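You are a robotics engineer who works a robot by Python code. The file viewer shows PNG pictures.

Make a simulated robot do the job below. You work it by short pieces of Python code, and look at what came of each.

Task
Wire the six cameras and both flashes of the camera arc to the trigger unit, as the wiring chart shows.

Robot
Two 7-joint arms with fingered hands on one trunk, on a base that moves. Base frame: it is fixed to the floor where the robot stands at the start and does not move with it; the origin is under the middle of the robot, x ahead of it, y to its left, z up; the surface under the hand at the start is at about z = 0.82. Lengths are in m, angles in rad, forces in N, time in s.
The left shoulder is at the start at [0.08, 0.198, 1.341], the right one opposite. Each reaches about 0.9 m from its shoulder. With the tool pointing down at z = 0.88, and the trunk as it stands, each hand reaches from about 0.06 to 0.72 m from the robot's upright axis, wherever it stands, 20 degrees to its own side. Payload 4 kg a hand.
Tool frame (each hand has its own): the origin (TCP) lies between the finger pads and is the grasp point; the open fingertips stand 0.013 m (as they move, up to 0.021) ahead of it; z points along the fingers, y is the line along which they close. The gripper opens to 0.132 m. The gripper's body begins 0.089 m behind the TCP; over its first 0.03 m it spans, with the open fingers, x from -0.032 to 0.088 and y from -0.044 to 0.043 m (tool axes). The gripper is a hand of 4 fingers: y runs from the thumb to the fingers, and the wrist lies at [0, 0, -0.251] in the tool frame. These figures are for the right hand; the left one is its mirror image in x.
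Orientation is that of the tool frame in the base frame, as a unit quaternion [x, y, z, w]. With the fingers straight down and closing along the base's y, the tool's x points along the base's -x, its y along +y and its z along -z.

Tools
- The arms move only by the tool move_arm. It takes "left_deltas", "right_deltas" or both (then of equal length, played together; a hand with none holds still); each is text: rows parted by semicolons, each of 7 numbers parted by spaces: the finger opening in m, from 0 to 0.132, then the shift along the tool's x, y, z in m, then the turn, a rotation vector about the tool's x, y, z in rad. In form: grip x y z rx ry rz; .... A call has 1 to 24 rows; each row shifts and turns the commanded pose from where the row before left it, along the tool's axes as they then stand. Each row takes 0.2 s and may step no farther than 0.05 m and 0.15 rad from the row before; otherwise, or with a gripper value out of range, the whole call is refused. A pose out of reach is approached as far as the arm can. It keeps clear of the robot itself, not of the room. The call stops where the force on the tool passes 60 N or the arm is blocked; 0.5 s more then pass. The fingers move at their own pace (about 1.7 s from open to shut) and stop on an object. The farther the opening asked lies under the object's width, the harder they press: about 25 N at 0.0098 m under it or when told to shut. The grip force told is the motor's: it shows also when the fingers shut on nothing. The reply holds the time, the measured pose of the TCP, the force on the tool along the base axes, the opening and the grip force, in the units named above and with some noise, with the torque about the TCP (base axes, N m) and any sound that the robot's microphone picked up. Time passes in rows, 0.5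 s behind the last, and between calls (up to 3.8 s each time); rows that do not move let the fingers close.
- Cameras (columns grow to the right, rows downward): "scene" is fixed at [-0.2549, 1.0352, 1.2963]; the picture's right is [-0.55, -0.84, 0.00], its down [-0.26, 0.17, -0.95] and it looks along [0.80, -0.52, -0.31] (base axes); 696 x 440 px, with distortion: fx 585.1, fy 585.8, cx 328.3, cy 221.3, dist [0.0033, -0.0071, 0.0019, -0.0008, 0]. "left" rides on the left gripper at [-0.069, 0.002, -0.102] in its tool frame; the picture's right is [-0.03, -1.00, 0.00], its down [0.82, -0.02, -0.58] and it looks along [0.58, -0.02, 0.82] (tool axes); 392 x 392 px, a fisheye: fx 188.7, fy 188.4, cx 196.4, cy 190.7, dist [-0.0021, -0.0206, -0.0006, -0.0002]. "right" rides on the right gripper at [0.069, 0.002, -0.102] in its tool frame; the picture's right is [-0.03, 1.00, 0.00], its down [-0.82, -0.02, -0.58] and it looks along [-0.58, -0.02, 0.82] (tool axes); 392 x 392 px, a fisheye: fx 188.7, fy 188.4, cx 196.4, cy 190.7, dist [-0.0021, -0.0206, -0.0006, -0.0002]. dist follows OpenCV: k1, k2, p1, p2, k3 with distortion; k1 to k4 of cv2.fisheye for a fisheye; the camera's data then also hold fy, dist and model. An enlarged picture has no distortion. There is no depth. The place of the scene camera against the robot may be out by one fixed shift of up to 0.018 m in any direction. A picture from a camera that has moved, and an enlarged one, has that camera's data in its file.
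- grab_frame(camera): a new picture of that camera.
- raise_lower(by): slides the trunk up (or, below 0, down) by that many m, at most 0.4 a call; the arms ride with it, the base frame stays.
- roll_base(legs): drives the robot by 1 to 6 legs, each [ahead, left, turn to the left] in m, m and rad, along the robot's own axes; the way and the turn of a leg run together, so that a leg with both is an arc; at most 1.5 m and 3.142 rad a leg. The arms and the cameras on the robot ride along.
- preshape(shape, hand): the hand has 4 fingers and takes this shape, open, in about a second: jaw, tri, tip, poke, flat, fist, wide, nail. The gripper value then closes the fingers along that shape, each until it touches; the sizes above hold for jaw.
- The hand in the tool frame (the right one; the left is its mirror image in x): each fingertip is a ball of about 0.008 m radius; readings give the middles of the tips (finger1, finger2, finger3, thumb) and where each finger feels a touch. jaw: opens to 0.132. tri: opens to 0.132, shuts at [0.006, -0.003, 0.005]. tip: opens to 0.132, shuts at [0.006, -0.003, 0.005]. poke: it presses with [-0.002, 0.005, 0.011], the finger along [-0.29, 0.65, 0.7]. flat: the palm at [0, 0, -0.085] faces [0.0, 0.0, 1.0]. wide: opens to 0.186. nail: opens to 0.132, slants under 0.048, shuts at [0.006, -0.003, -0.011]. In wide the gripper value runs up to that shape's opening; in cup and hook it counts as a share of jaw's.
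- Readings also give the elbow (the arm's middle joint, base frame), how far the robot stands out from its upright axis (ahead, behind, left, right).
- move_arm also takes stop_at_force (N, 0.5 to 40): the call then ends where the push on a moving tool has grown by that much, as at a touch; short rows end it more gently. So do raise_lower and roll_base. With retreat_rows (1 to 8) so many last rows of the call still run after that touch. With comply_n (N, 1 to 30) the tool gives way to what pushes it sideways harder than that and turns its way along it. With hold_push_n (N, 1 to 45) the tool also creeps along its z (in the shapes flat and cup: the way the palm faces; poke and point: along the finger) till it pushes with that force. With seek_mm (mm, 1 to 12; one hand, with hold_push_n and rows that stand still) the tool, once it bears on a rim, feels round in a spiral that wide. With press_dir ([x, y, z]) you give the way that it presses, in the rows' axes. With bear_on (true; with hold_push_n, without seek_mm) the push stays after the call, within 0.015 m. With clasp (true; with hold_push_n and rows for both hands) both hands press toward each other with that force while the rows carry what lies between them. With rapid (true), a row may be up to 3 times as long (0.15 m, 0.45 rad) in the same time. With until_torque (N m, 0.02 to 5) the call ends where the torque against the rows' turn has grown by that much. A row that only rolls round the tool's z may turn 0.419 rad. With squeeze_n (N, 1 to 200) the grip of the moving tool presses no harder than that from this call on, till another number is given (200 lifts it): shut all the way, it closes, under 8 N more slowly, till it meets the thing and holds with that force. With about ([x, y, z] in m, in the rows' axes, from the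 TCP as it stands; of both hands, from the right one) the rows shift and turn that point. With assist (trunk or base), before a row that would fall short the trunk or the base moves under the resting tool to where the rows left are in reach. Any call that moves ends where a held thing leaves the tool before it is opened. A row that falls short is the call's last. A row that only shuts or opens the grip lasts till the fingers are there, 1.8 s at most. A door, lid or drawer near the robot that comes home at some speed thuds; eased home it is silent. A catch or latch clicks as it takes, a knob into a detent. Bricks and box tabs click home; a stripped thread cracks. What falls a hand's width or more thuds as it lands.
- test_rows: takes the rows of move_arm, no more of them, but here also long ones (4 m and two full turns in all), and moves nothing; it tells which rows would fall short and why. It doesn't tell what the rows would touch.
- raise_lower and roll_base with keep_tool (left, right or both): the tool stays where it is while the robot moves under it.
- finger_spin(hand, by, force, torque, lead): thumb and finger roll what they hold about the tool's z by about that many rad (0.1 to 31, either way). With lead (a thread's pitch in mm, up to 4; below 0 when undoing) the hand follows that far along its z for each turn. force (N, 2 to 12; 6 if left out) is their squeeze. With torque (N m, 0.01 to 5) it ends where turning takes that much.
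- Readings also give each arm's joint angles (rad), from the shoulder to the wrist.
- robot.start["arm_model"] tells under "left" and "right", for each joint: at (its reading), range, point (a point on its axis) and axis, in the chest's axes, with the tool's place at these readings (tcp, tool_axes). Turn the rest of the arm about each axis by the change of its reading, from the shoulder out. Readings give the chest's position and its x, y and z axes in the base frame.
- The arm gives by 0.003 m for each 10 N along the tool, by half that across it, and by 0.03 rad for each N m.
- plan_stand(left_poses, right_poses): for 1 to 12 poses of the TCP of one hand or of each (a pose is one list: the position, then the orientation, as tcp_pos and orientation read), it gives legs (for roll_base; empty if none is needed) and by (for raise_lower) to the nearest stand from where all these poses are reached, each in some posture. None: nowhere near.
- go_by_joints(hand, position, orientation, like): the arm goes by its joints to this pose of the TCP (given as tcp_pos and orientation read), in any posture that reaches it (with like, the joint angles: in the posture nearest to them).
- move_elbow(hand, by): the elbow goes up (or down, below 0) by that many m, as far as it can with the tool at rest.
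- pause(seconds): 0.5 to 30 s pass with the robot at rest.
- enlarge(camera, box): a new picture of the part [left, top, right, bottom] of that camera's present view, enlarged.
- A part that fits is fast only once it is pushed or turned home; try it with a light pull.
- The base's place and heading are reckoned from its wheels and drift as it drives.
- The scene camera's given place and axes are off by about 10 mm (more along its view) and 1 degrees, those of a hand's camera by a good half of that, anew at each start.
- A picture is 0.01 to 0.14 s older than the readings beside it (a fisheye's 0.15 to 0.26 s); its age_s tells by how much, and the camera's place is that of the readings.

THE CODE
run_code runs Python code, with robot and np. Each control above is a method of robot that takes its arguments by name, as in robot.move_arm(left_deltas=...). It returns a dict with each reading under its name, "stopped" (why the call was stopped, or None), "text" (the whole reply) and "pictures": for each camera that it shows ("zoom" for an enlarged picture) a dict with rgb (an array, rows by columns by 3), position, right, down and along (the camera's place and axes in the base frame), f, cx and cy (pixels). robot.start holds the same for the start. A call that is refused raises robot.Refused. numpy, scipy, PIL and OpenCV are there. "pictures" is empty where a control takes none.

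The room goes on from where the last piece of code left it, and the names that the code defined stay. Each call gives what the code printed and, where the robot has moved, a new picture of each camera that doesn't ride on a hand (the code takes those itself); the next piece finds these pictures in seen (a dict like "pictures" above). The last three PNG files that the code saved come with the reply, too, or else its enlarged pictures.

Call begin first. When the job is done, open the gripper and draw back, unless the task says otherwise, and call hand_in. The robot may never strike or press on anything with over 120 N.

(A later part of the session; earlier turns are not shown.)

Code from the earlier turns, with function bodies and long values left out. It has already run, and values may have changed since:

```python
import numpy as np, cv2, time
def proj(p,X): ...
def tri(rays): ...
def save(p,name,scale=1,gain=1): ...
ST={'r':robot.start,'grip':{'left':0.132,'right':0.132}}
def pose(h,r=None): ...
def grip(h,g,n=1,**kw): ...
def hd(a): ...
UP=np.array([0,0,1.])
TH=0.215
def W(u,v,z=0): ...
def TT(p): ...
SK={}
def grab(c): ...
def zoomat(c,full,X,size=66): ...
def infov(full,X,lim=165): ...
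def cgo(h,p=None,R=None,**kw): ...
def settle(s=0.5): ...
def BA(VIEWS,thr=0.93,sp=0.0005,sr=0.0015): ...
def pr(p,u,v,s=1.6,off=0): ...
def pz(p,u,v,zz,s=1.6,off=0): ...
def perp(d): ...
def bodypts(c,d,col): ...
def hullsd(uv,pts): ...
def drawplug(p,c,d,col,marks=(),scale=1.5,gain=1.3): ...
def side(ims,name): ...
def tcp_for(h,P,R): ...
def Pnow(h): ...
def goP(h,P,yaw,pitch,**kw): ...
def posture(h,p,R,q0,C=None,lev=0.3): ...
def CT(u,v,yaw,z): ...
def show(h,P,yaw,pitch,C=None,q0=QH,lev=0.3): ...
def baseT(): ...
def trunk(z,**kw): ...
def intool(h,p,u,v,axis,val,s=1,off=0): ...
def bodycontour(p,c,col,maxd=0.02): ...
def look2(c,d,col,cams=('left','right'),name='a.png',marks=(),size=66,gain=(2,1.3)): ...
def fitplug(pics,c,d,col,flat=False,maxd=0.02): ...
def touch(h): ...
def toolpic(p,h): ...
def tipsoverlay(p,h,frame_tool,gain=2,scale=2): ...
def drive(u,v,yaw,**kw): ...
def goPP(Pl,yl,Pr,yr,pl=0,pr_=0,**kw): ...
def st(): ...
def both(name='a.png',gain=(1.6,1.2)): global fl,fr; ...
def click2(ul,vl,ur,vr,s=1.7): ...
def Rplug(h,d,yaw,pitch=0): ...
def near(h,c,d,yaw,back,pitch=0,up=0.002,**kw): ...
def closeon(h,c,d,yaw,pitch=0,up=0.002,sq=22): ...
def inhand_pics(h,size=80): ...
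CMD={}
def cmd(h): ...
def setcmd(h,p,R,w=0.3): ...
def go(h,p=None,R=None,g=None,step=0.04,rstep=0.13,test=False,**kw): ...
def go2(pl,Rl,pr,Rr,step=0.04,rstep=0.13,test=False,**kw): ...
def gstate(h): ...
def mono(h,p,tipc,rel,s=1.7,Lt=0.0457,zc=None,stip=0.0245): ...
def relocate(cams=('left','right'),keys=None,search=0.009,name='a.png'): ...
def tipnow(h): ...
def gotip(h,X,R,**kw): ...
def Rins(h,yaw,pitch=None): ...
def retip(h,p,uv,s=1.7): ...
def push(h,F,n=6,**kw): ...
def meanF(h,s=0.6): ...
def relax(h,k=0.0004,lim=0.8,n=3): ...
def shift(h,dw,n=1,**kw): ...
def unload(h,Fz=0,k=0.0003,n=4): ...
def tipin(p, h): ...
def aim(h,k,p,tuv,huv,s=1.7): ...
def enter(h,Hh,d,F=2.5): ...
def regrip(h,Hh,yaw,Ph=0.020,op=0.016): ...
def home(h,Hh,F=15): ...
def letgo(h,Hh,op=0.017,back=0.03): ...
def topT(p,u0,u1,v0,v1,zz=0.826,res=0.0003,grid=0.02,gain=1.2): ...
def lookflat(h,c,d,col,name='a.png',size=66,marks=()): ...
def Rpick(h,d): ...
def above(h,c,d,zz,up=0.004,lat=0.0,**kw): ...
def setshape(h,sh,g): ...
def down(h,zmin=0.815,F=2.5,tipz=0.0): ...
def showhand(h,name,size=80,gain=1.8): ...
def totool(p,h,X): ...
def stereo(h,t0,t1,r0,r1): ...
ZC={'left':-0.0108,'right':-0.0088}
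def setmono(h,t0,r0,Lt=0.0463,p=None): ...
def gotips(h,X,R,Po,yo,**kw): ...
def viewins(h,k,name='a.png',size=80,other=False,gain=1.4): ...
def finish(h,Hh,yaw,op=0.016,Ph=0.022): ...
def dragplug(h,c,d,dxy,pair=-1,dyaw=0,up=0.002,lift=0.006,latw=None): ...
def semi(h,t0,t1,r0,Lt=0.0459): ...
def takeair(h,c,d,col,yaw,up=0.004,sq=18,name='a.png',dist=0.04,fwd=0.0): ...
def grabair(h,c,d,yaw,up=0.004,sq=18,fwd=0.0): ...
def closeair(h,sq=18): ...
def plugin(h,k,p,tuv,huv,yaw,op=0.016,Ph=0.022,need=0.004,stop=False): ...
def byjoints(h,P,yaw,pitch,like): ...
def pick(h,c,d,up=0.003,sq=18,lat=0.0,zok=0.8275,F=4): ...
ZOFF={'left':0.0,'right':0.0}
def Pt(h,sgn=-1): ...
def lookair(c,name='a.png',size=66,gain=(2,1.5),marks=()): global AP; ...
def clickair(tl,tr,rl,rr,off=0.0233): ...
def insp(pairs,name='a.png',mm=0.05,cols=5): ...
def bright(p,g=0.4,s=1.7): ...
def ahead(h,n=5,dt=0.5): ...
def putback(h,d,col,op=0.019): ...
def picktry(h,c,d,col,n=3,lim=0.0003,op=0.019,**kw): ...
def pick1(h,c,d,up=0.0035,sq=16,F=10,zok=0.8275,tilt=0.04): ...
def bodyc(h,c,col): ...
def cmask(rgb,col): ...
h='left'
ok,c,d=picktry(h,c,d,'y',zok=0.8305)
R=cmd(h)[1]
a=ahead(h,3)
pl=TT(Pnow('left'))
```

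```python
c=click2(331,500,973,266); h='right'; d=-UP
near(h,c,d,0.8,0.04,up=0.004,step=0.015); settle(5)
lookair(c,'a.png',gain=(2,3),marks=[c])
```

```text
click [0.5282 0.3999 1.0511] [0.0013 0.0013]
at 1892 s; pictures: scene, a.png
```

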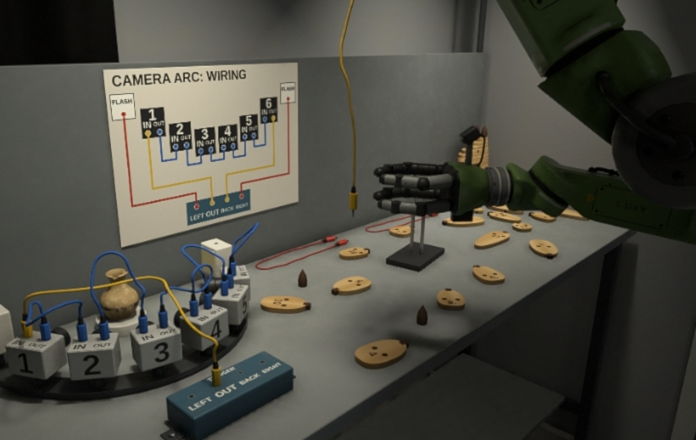

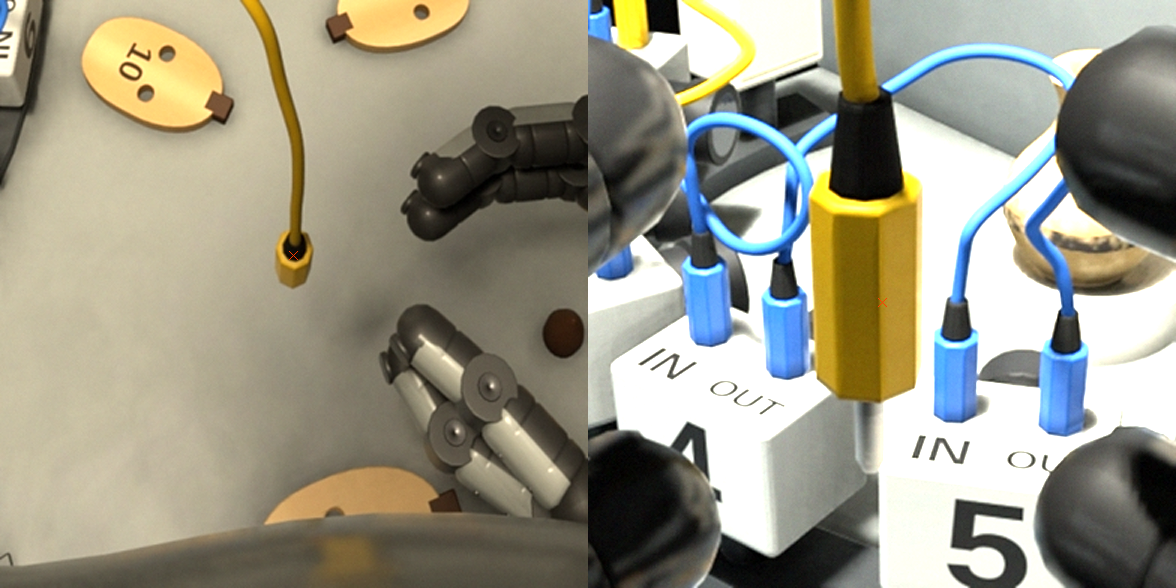

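```python
def tipsw(h):
    p,R=pose(h); return p+np.array(ST['r'][h+'_fingertips'])@R.T
c,e=tri([pr(AP[0],294,260,1.5),pr(AP[1],866,284,1.5,588)]); print(TT(c),e)
print(np.round(proj(AP[0],tipsw('right'))*1.5,1), ST['r']['right_fingertips'])
near(h,c,d,0.62,0.03,up=0.004,step=0.01); settle(1)
lookair(c,'a.png',gain=(2,2),marks=[c]+list(tipsw('right')),size=56)
```

```text
[0.5263 0.4005 1.0539] [7.991322475280962e-05, 7.991322475290458e-05]
[[445.  173.9]
 [434.6 208.3]
 [416.  360. ]
 [425.4 326.1]] [[0.0182, 0.0223, 0.0051], [-0.0175, 0.0225, 0.0046], [-0.0178, -0.0217, 0.0046], [0.0189, -0.0203, 0.0056]]
at 1901 s; pictures: scene, a.png
```

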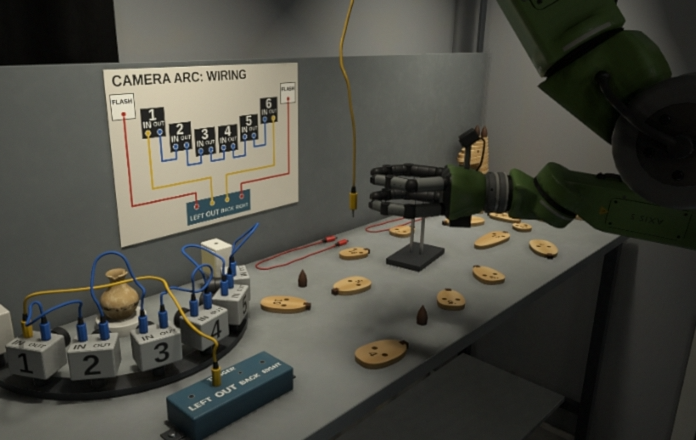

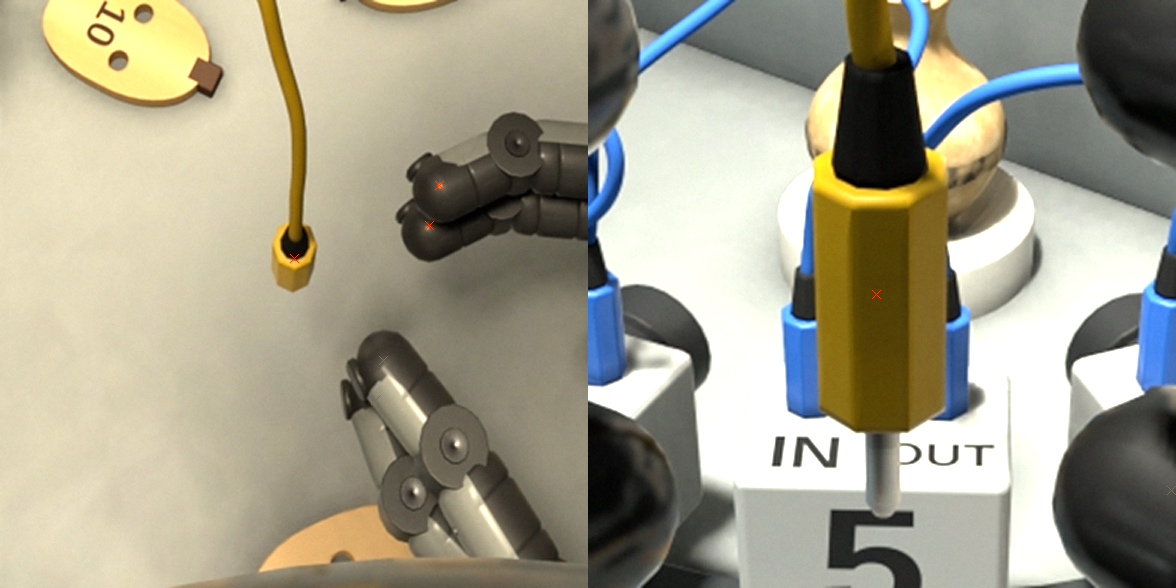

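```python
c,e=tri([pr(AP[0],294,258,1.5),pr(AP[1],881,291,1.5,588)]); print(TT(c),e)
R=near(h,c,d,0.62,0.012,up=0.004,step=0.008); R=near(h,c,d,0.62,-0.0025,up=0.004,step=0.004); settle()
T=tipsw(h); print('plug - pad mid (tool axes)',R.T@(c-0.004*d-T[1:3].mean(0))*1000)
lookair(c,'a.png',gain=(2,2),marks=[c+0.004*UP]+list(T),size=44)
```

```text
[0.5264 0.4004 1.0541] [0.00030625086798744244, 0.0003062508679874573]
plug - pad mid (tool axes) [1.2532 1.5544 0.9352]
at 1912 s; pictures: scene, a.png
```

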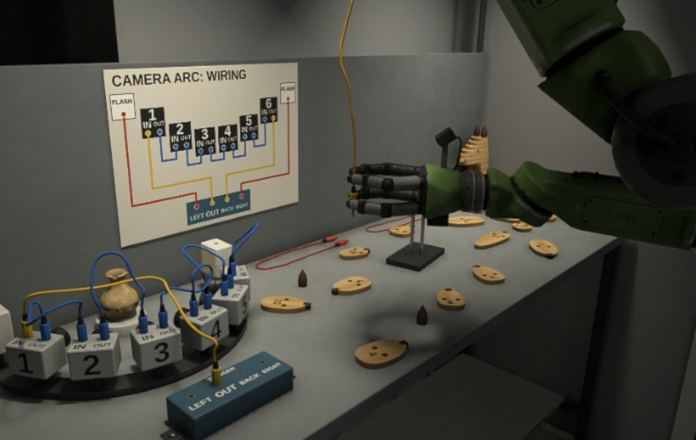

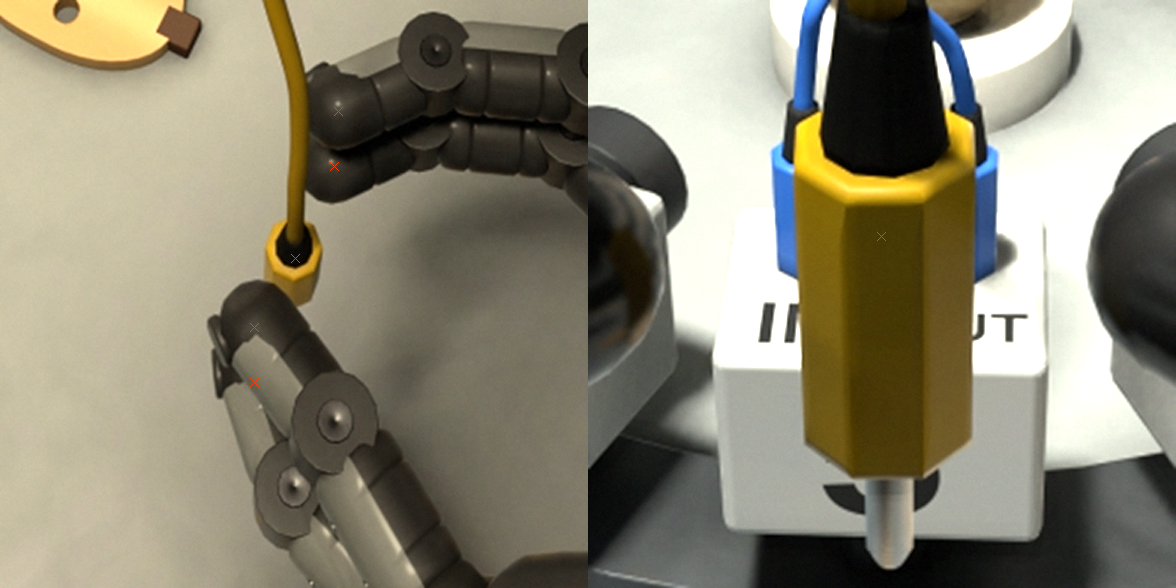

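```python
p,R=cmd(h); go(h,p+0.0013*R[:,2]+0.001*R[:,1],R); settle()
grip(h,0.0,n=3,squeeze_n=4); gstate(h); a=ahead(h,4)
if a is not None and abs(a)<0.0008: grip(h,0.0,n=2,squeeze_n=10); ahead(h,4)
showhand('right','a.png',gain=1.8)
```

```text
right grip: ahead of pads -0.6 mm, skew 0.3, z 4.6, x -18.1, halfgap 11.9, gf 4 Q None None
right ahead [-0.2 -0.3 -0.2 -0.5] mean -0.32 halfgap 11.9 w 0.0
right ahead [ 0.2 -0.   0.5  0.3] mean 0.25 halfgap 10.7 w 0.0001
at 1928 s; pictures: scene, a.png
```

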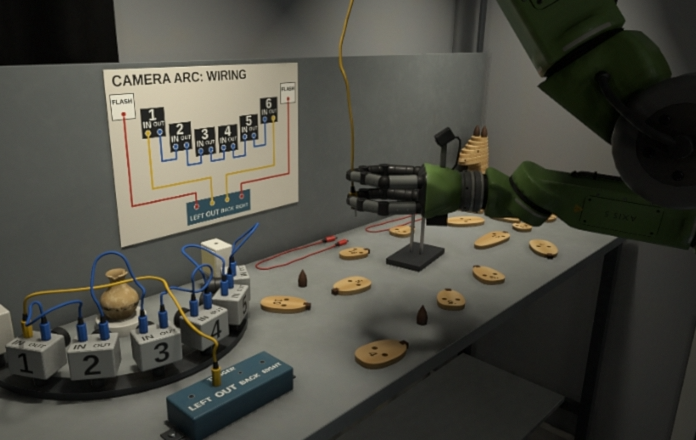

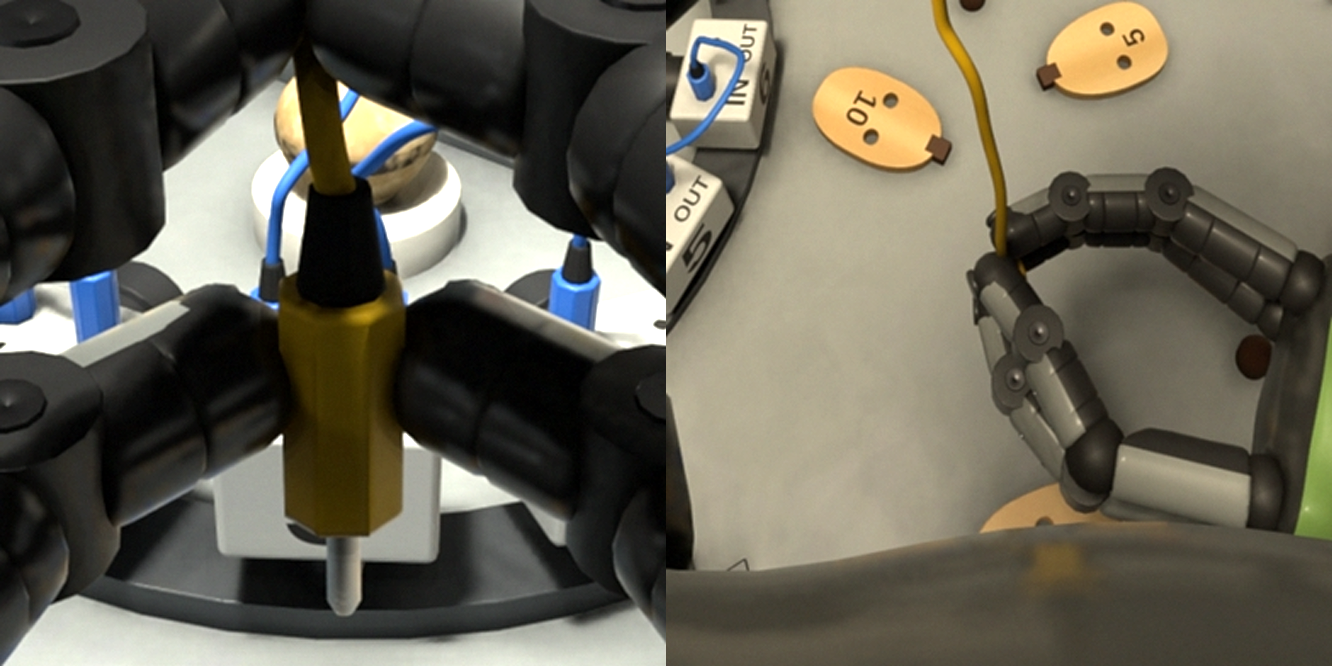

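```python
goPP((0.49,0.50,1.31),-0.5,(0.565,0.33,1.11),0.8,0.08,0,step=0.015,rstep=0.06)
goPP((0.483,0.518,1.17),-0.45,(0.601,0.262,1.16),0.9,step=0.015,rstep=0.06); settle(1)
ahead('left',2); ahead('right',2); st(); showhand('left','a.png'); showhand('right','b.png')
```

```text
left ahead [ 0.3 -0.2] mean 0.05 halfgap 11.1 w 0.0013
right ahead [-0.3 -0. ] mean -0.15 halfgap 10.7 w 0.0001
left P [0.482  0.5178 1.1687] yaw -0.44 pitch -0.00 q [0.305, -0.545, 0.904, 1.555, 1.473, -0.941, 0.733] F [0.0, 0.6, -1.0] w 0.0013 touch [None, [0.0183, 0.0061, -0.012], [0.0175, -0.0063, -0.0121], None]
right P [0.6008 0.2609 1.1599] yaw 0.90 pitch 0.00 q [0.159, 0.18, 0.534, 1.096, 1.789, -1.264, 0.63] F [-0.2, 0.5, -0.5] w 0.0001 touch [None, [-0.0178, 0.0078, 0.0045], [-0.018, -0.0037, 0.0051], None]
t 1941.2 base [-0.1098  0.3311 -0.006   1.4094] []
at 1945 s; pictures: scene, a.png, b.png
```

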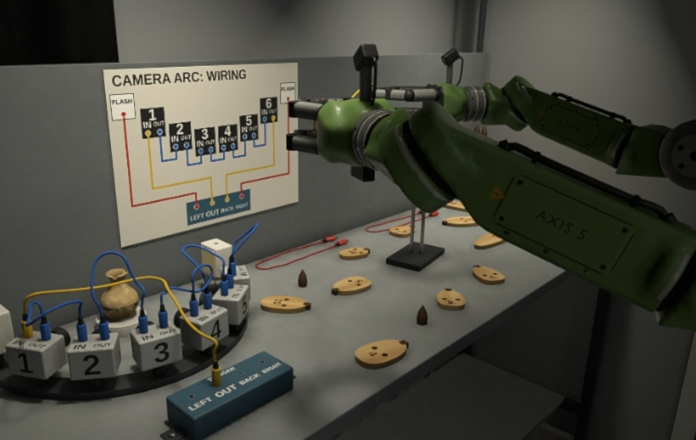

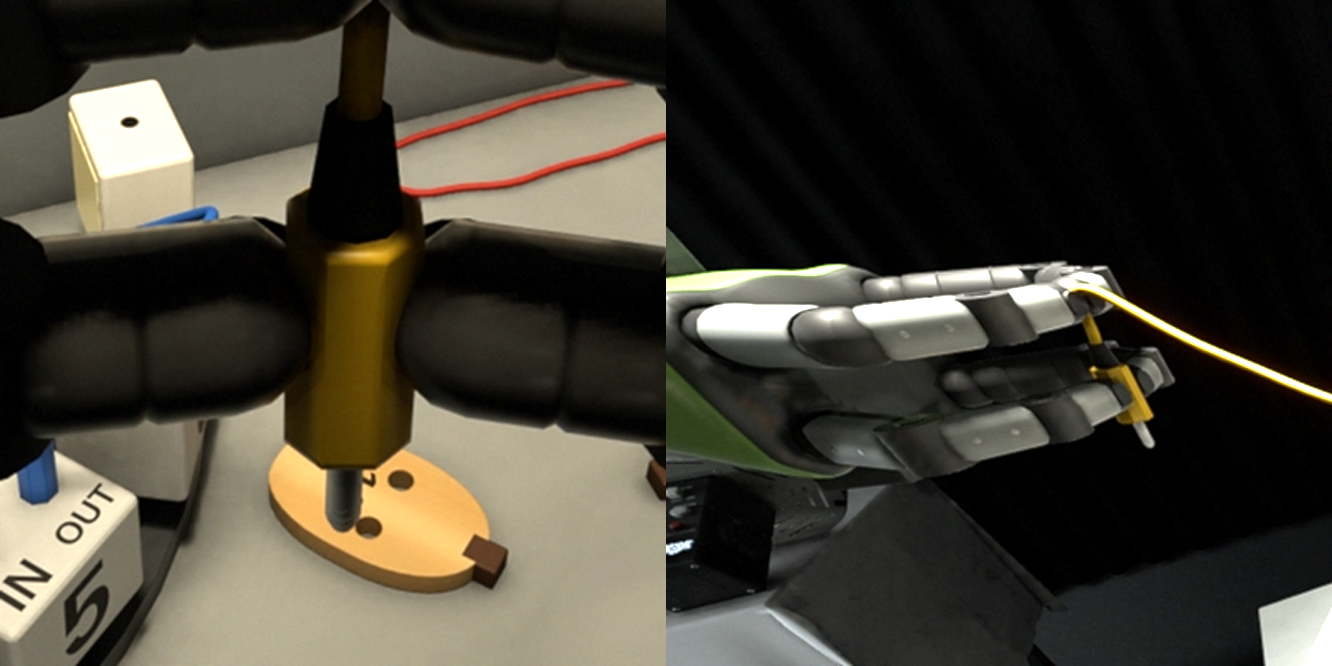

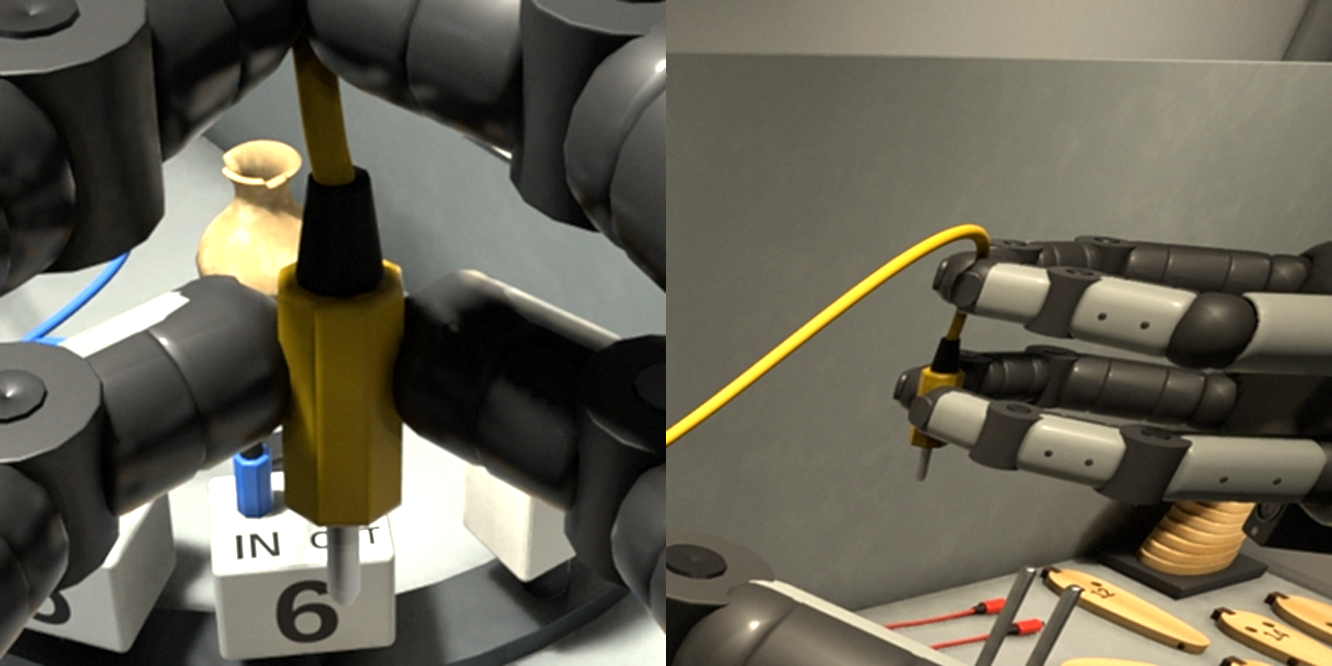

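```python
ZC['left']=-0.0108; ZC['right']=0.0068
stereo('left',(343,516),(1148,442),(360,110),(1098,347)); semi('left',(343,516),(1148,442),(360,110))
stereo('right',(344,589),(921,475),(339,176),(950,339)); semi('right',(344,589),(921,475),(339,176))
drive(0.06,0.29,0.35); CMD.clear()
trunk(1.29); settle(); CMD.clear(); st(); ahead('right',2)
both('a.png'); print(TT(SK['6O']))
```

```text
left tip [ 0.0439  0.0014 -0.015 ] dir [ 0.9953  0.0083 -0.0969] len 0.0442 axis z at pads -0.0126 miss 1.11 0.43
left stereo tip [ 0.0439  0.0014 -0.015 ] used (array([ 0.046 ,  0.0007, -0.0145]), array([ 0.9964, -0.0031, -0.0843])) miss 1.11
right tip [-0.0432  0.0008  0.0013] dir [-0.9901 -0.0034 -0.1403] len 0.0457 axis z at pads 0.0051 miss 0.87 1.13
right stereo tip [-0.0432  0.0008  0.0013] used (array([-0.0431,  0.0012,  0.0022]), array([-0.9875, -0.0033, -0.1576])) miss 0.87
base [0.0607 0.2965 0.354  1.4087]
left P [0.5491 0.6736 1.0515] yaw -0.09 pitch -0.00 q [0.305, -0.541, 0.894, 1.559, 1.477, -0.941, 0.73] F [0.5, 0.2, -0.2] w 0.0013 touch [None, [0.0178, 0.0061, -0.012], [0.0181, -0.006, -0.0125], None]
right P [0.751  0.4741 1.0425] yaw 1.25 pitch 0.00 q [0.159, 0.183, 0.527, 1.094, 1.791, -1.262, 0.625] F [0.1, -0.1, 0.2] w 0.0001 touch [None, [-0.0179, 0.007, 0.0064], [-0.0182, -0.0041, 0.0051], None]
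t 1959.6 base [0.0607 0.2965 0.354  1.2915] []
right ahead [-0.2 -0.1] mean -0.15 halfgap 10.7 w 0.0001
[0.7507 0.4636 0.8973]
at 1962 s; pictures: scene, a.png
```

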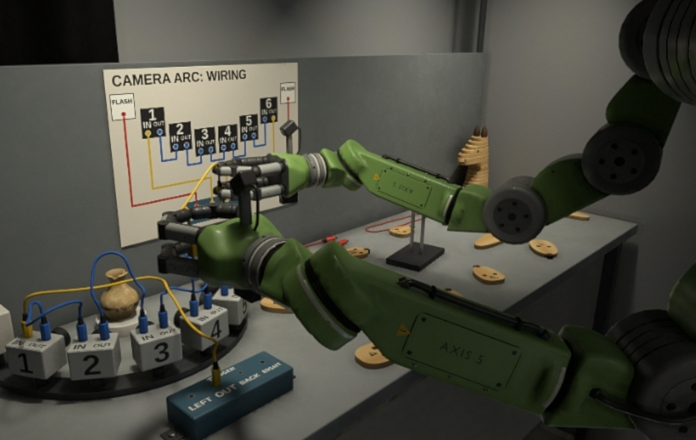

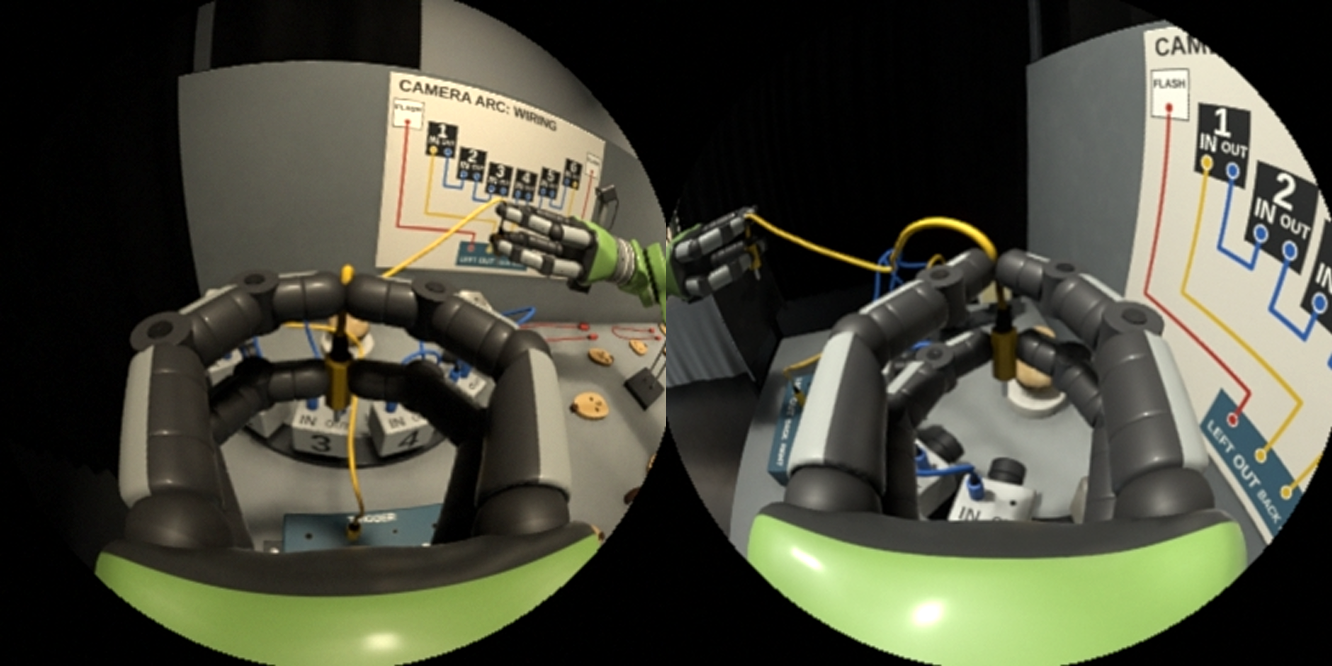

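```python
relocate(keys=['6O','FR','TB','TR','TL'],search=0.02,name='b.png'); print(TT(SK['6O']))
Ri=Rins('right',1.28,pitch=-0.04); Pw=(0.555,0.64,1.05)
gotips('right',SK['6O']+0.035*UP-0.02*hd(TH+1.28),Ri,Pw,-0.1,step=0.012); settle(); both('a.png')
```

```text
shift [ 0.001  -0.0063] rot 0.0000 [('r6O', [0.0, -0.0])]
[0.7503 0.4572 0.8973]
at 1973 s; pictures: scene, b.png, a.png
```

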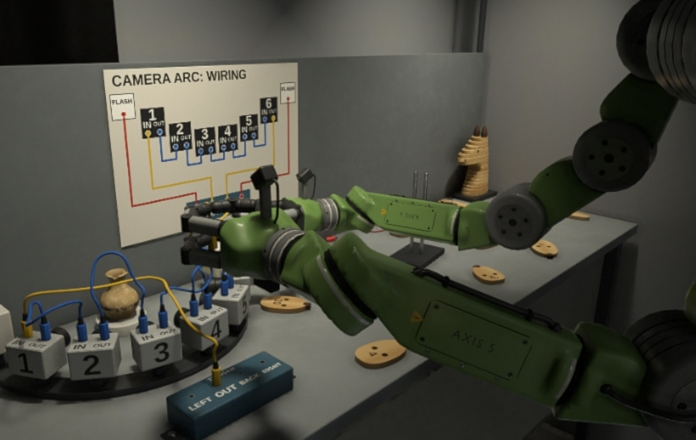

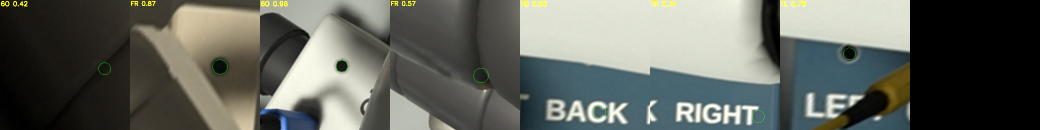

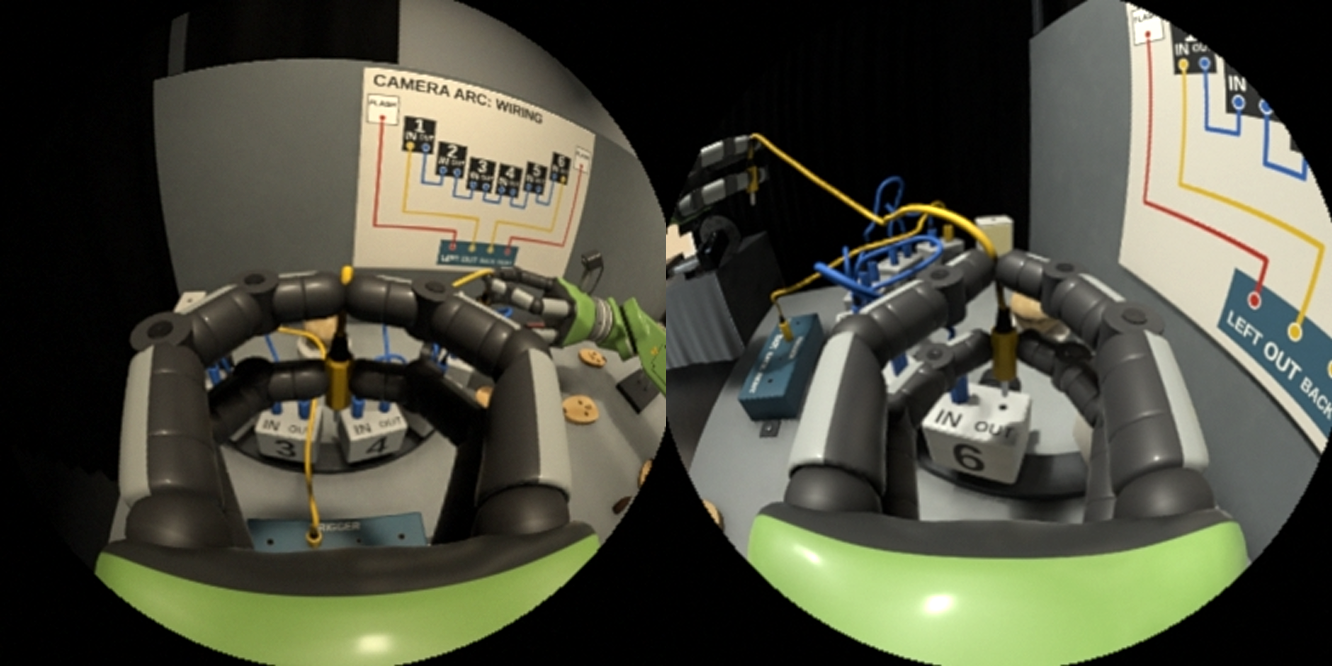

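```python
gotips('right',SK['6O']+0.011*UP,Ri,Pw,-0.1,step=0.006); settle()
z=zoomat('left',grab('left'),W(0.725,0.31,0.87),70); save(drawplug(z,None,None,'b',[W(0.735,0.302,0.86)],gain=1.5),'b.png')
st(); pics=viewins('right','6O',gain=1.4)
```

```text
left P [0.5561 0.6397 1.0494] yaw -0.10 pitch 0.00 q [0.208, -0.592, 0.902, 1.597, 1.391, -0.845, 0.738] F [0.8, -0.2, -0.5] w 0.0013 touch [None, [0.0177, 0.0054, -0.0117], [0.0183, -0.0055, -0.0119], None]
right P [0.7497 0.4633 0.9343] yaw 1.28 pitch -0.04 q [0.188, 0.328, 0.271, 0.852, 2.047, -1.325, 0.213] F [-0.3, 0.1, 0.2] w 0.0001 touch [None, [-0.0188, 0.0073, 0.005], [-0.0181, -0.0046, 0.0049], None]
t 1979.3 base [0.0607 0.2965 0.354  1.2915] []
at 1981 s; pictures: scene, b.png, a.png
```

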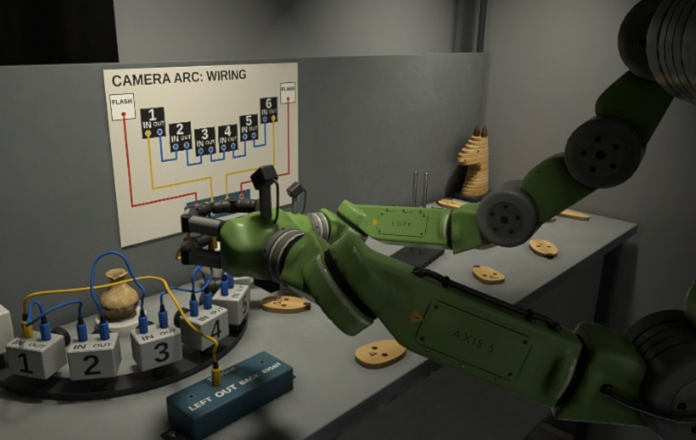

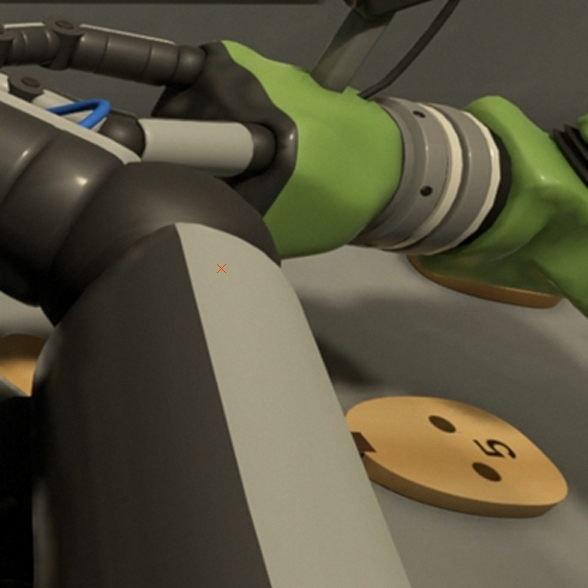

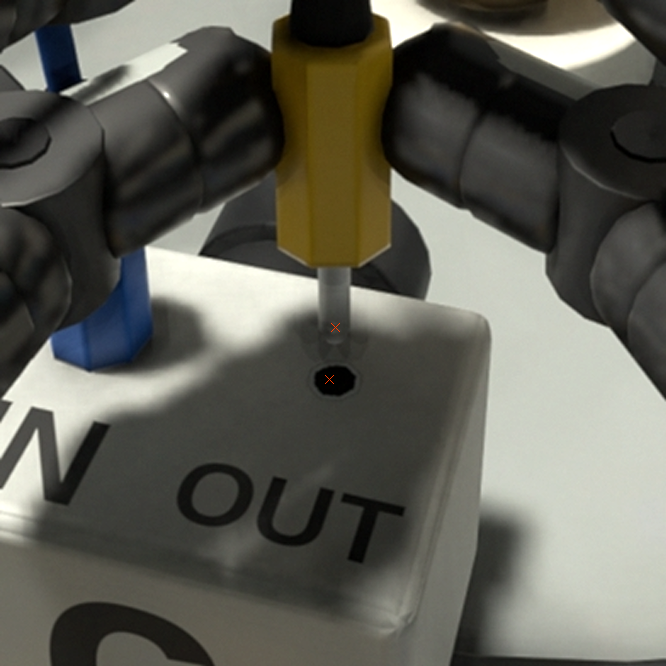

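```python
grip('right',0.0,n=1,squeeze_n=12)
ok=plugin('right','6O',pics[0],(335,330),(334,381),1.28,op=0.015,need=0.003); print(ok); st(); both('b.png')
```

```text
hole-tip [-0.1431  0.2813 -8.0619] hole-map [ 0.5827 -0.3294  0.    ]
STOP stopped in row 15 (right hand): the force on the tool changed by as much as was asked; the commanded pose now lies on the row's line, as far along as the tool got
tip depth 0.2 F [0.65, -0.51, 0.81]
moved [ 0.1  0.5 -0.9] F [0.32, -0.13, 3.83] [0.7, -0.1, 5.5] M [0.01, -0.01, 0.04] []
right grip: ahead of pads 0.4 mm, skew -0.8, z 5.0, x -18.4, halfgap 11.2, gf 11 Q None None
depth -2.1 P above top 26.8
NOT IN
False
left P [0.5557 0.6396 1.0496] yaw -0.10 pitch 0.00 q [0.208, -0.592, 0.902, 1.595, 1.389, -0.843, 0.738] F [-0.1, 0.0, 0.3] w 0.0013 touch [None, [0.0179, 0.0059, -0.0113], [0.0178, -0.0055, -0.0125], None]
right P [0.7503 0.4644 0.9241] yaw 1.27 pitch -0.04 q [0.188, 0.36, 0.234, 0.812, 2.075, -1.332, 0.161] F [0.7, -0.1, 5.5] w 0.0003 touch [None, [-0.0177, 0.0077, 0.0046], [-0.0191, -0.0058, 0.0054], None]
t 1992.0 base [0.0607 0.2965 0.354  1.2912] []
at 1994 s; pictures: scene, a.png, b.png
```

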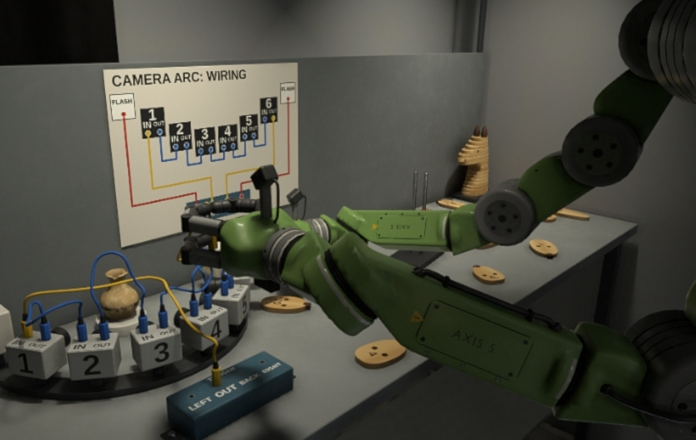

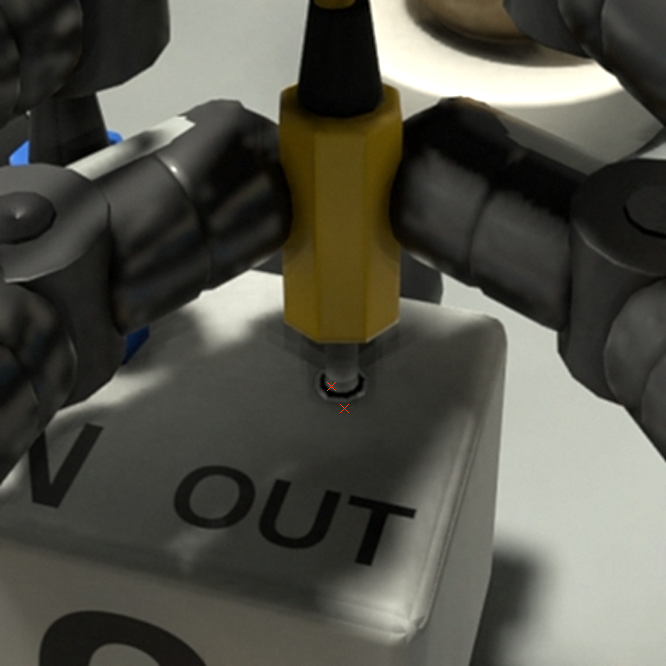

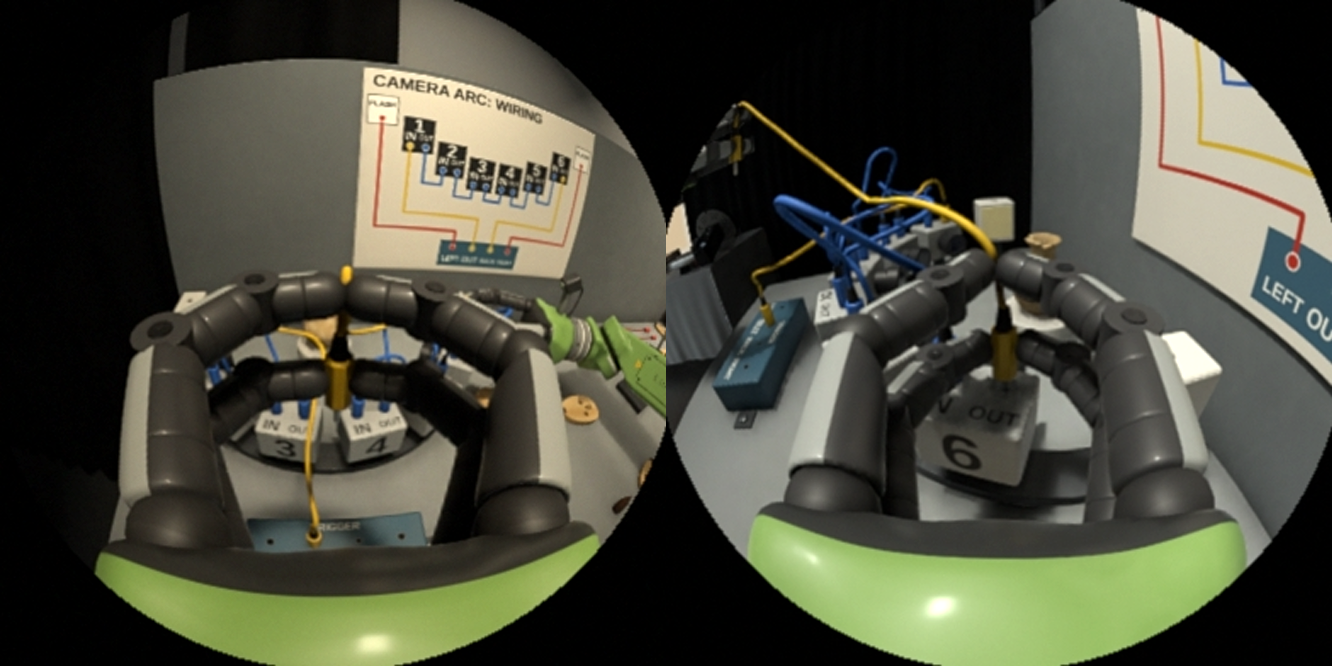

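```python
def upright(h,yaw,steps=2,dx=0.0013,F=6):
    z0=Pnow(h)[2]
    for i in range(steps):
        shift(h,-dx*hd(TH+yaw)); push(h,F,n=5); print('sank %.1f'%((z0-Pnow(h)[2])*1000))
        if z0-Pnow(h)[2]>0.0045: break
upright('right',1.28)
pics=viewins('right','6O')
```

```text
moved [-1.7 -0.4 -2. ] F [-0.4, 0.82, 3.68] [-0.6, 0.4, 4.5] M [0.01, 0.0, -0.01] []
right grip: ahead of pads 0.5 mm, skew -0.5, z 5.0, x -18.5, halfgap 11.2, gf 12 Q None None
sank 3.1
moved [-0.7 -0.7 -2.1] F [-0.16, 0.86, 4.77] [0.2, 0.1, 5.3] M [0.03, -0.04, 0.01] []
right grip: ahead of pads 0.5 mm, skew 0.1, z 5.1, x -18.5, halfgap 11.2, gf 12 Q None None
sank 5.2
at 2003 s; pictures: scene, a.png
```

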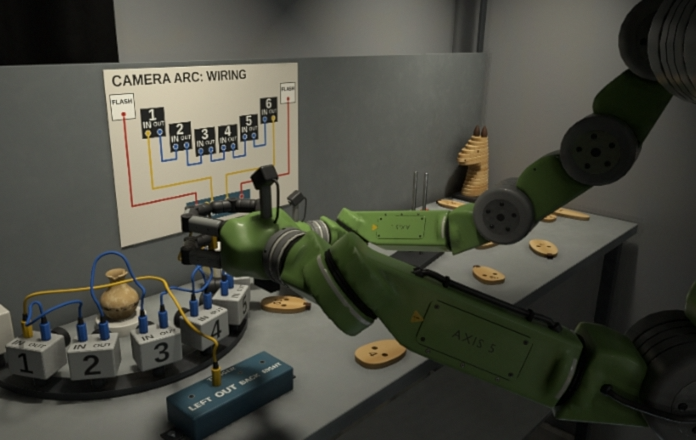

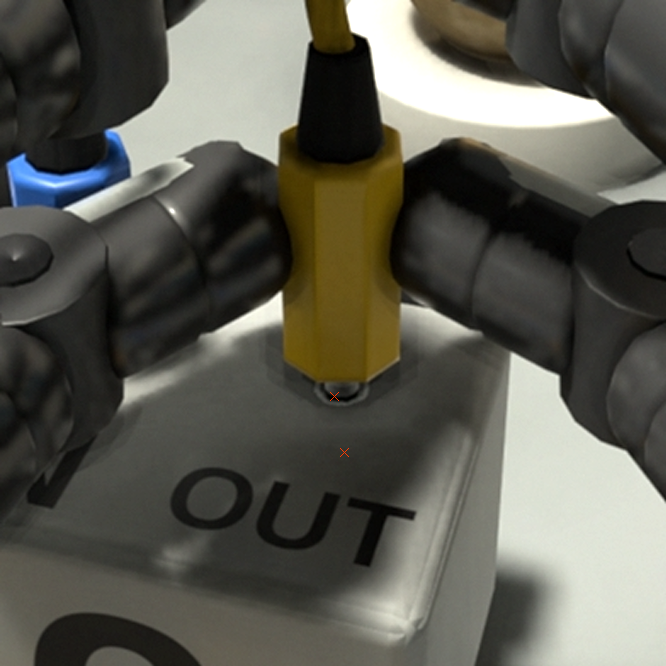

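```python
h='right'; unload(h,Fz=1.5); Pn=np.mean([ (settle(0.5),Pnow(h))[1] for i in range(3)],0); Hh=ST['H'].copy(); print('H-P',pose(h)[1].T@(Hh-Pn)*1000); Hh[:2]=Pn[:2]; ST['H']=Hh
ok=finish(h,Hh,1.28,op=0.015,Ph=0.021); print(ok); st()
```

```text
unloaded F [-0.12  0.54  2.48] P z 0.9198
H-P [-21.7325   2.6235  -5.0703]
 unloaded F [0.01 0.45 1.02] P z 0.9193
 regrip err [-1.5062  0.3886  0.8106]
right grip: ahead of pads -0.1 mm, skew -1.2, z 4.7, x -18.8, halfgap 11.8, gf 5 Q None None
 F [1.01 0.63 1.09]
moved [ 1.7  0.1 -6.4] F [0.36, 0.25, 9.75] [0.6, 0.0, 15.9] M [0.06, 0.0, 0.02] ['heard: snap']
right grip: ahead of pads -1.3 mm, skew 1.1, z 3.6, x -18.1, halfgap 9.6, gf 23 Q None None
SNAP P above top 15.4 [None, [-0.018, 0.0093, 0.0041], [-0.0181, -0.0031, 0.003], None]
 unloaded F [1.06 0.67 6.2 ] P z 0.9128
True
left P [0.5543 0.6394 1.0483] yaw -0.10 pitch 0.00 q [0.208, -0.592, 0.902, 1.597, 1.389, -0.845, 0.74] F [-0.4, 0.8, -0.1] w 0.0013 touch [None, [0.0179, 0.0057, -0.0111], [0.0188, -0.0061, -0.0116], None]
right P [0.7391 0.435  0.9114] yaw 1.28 pitch -0.00 q [0.244, 0.274, 0.279, 0.883, 2.021, -1.384, 0.244] F [0.0, -0.4, 0.8] w 0.015 touch None
t 2034.8 base [0.0607 0.2965 0.354  1.2914] []
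at 2036 s; pictures: scene, a.png
```

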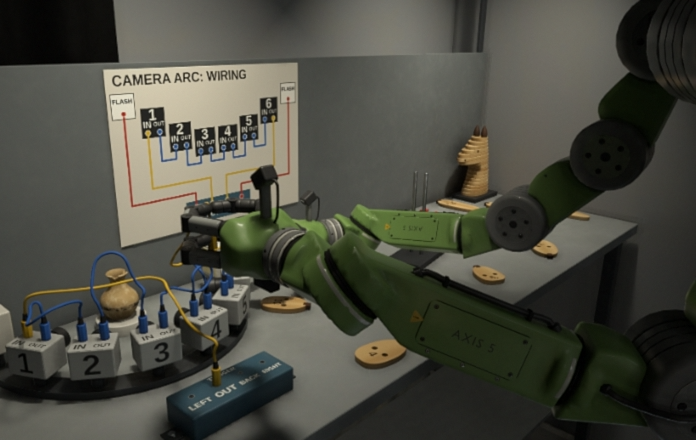

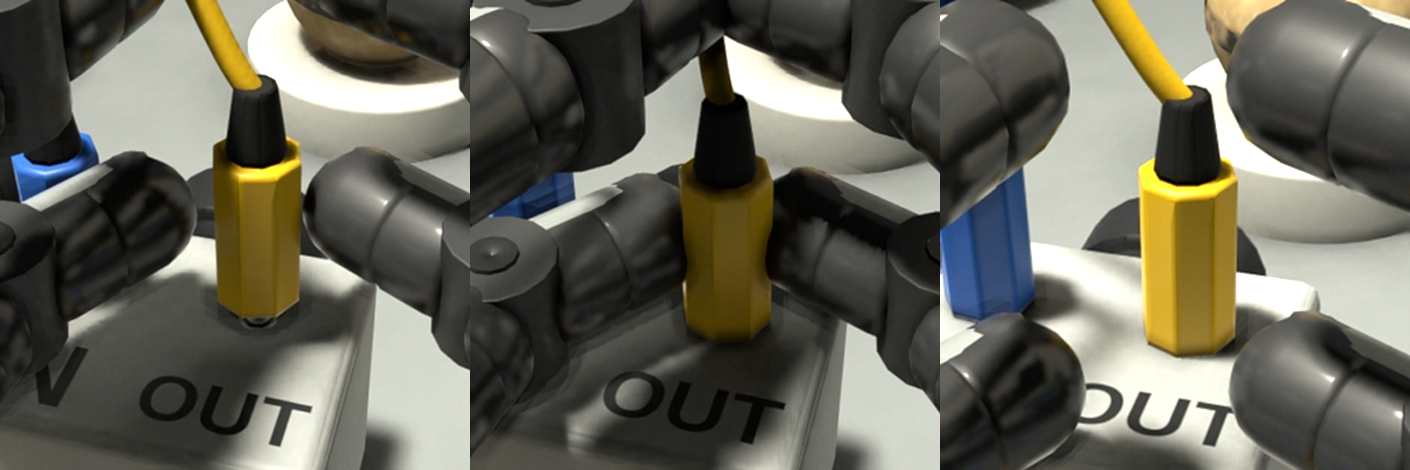

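```python
goP('right',(0.735,0.42,0.918),1.28,0,step=0.005,stop_at_force=4); settle(); both('a.png')
```

```text
at 2043 s; pictures: scene, a.png
```

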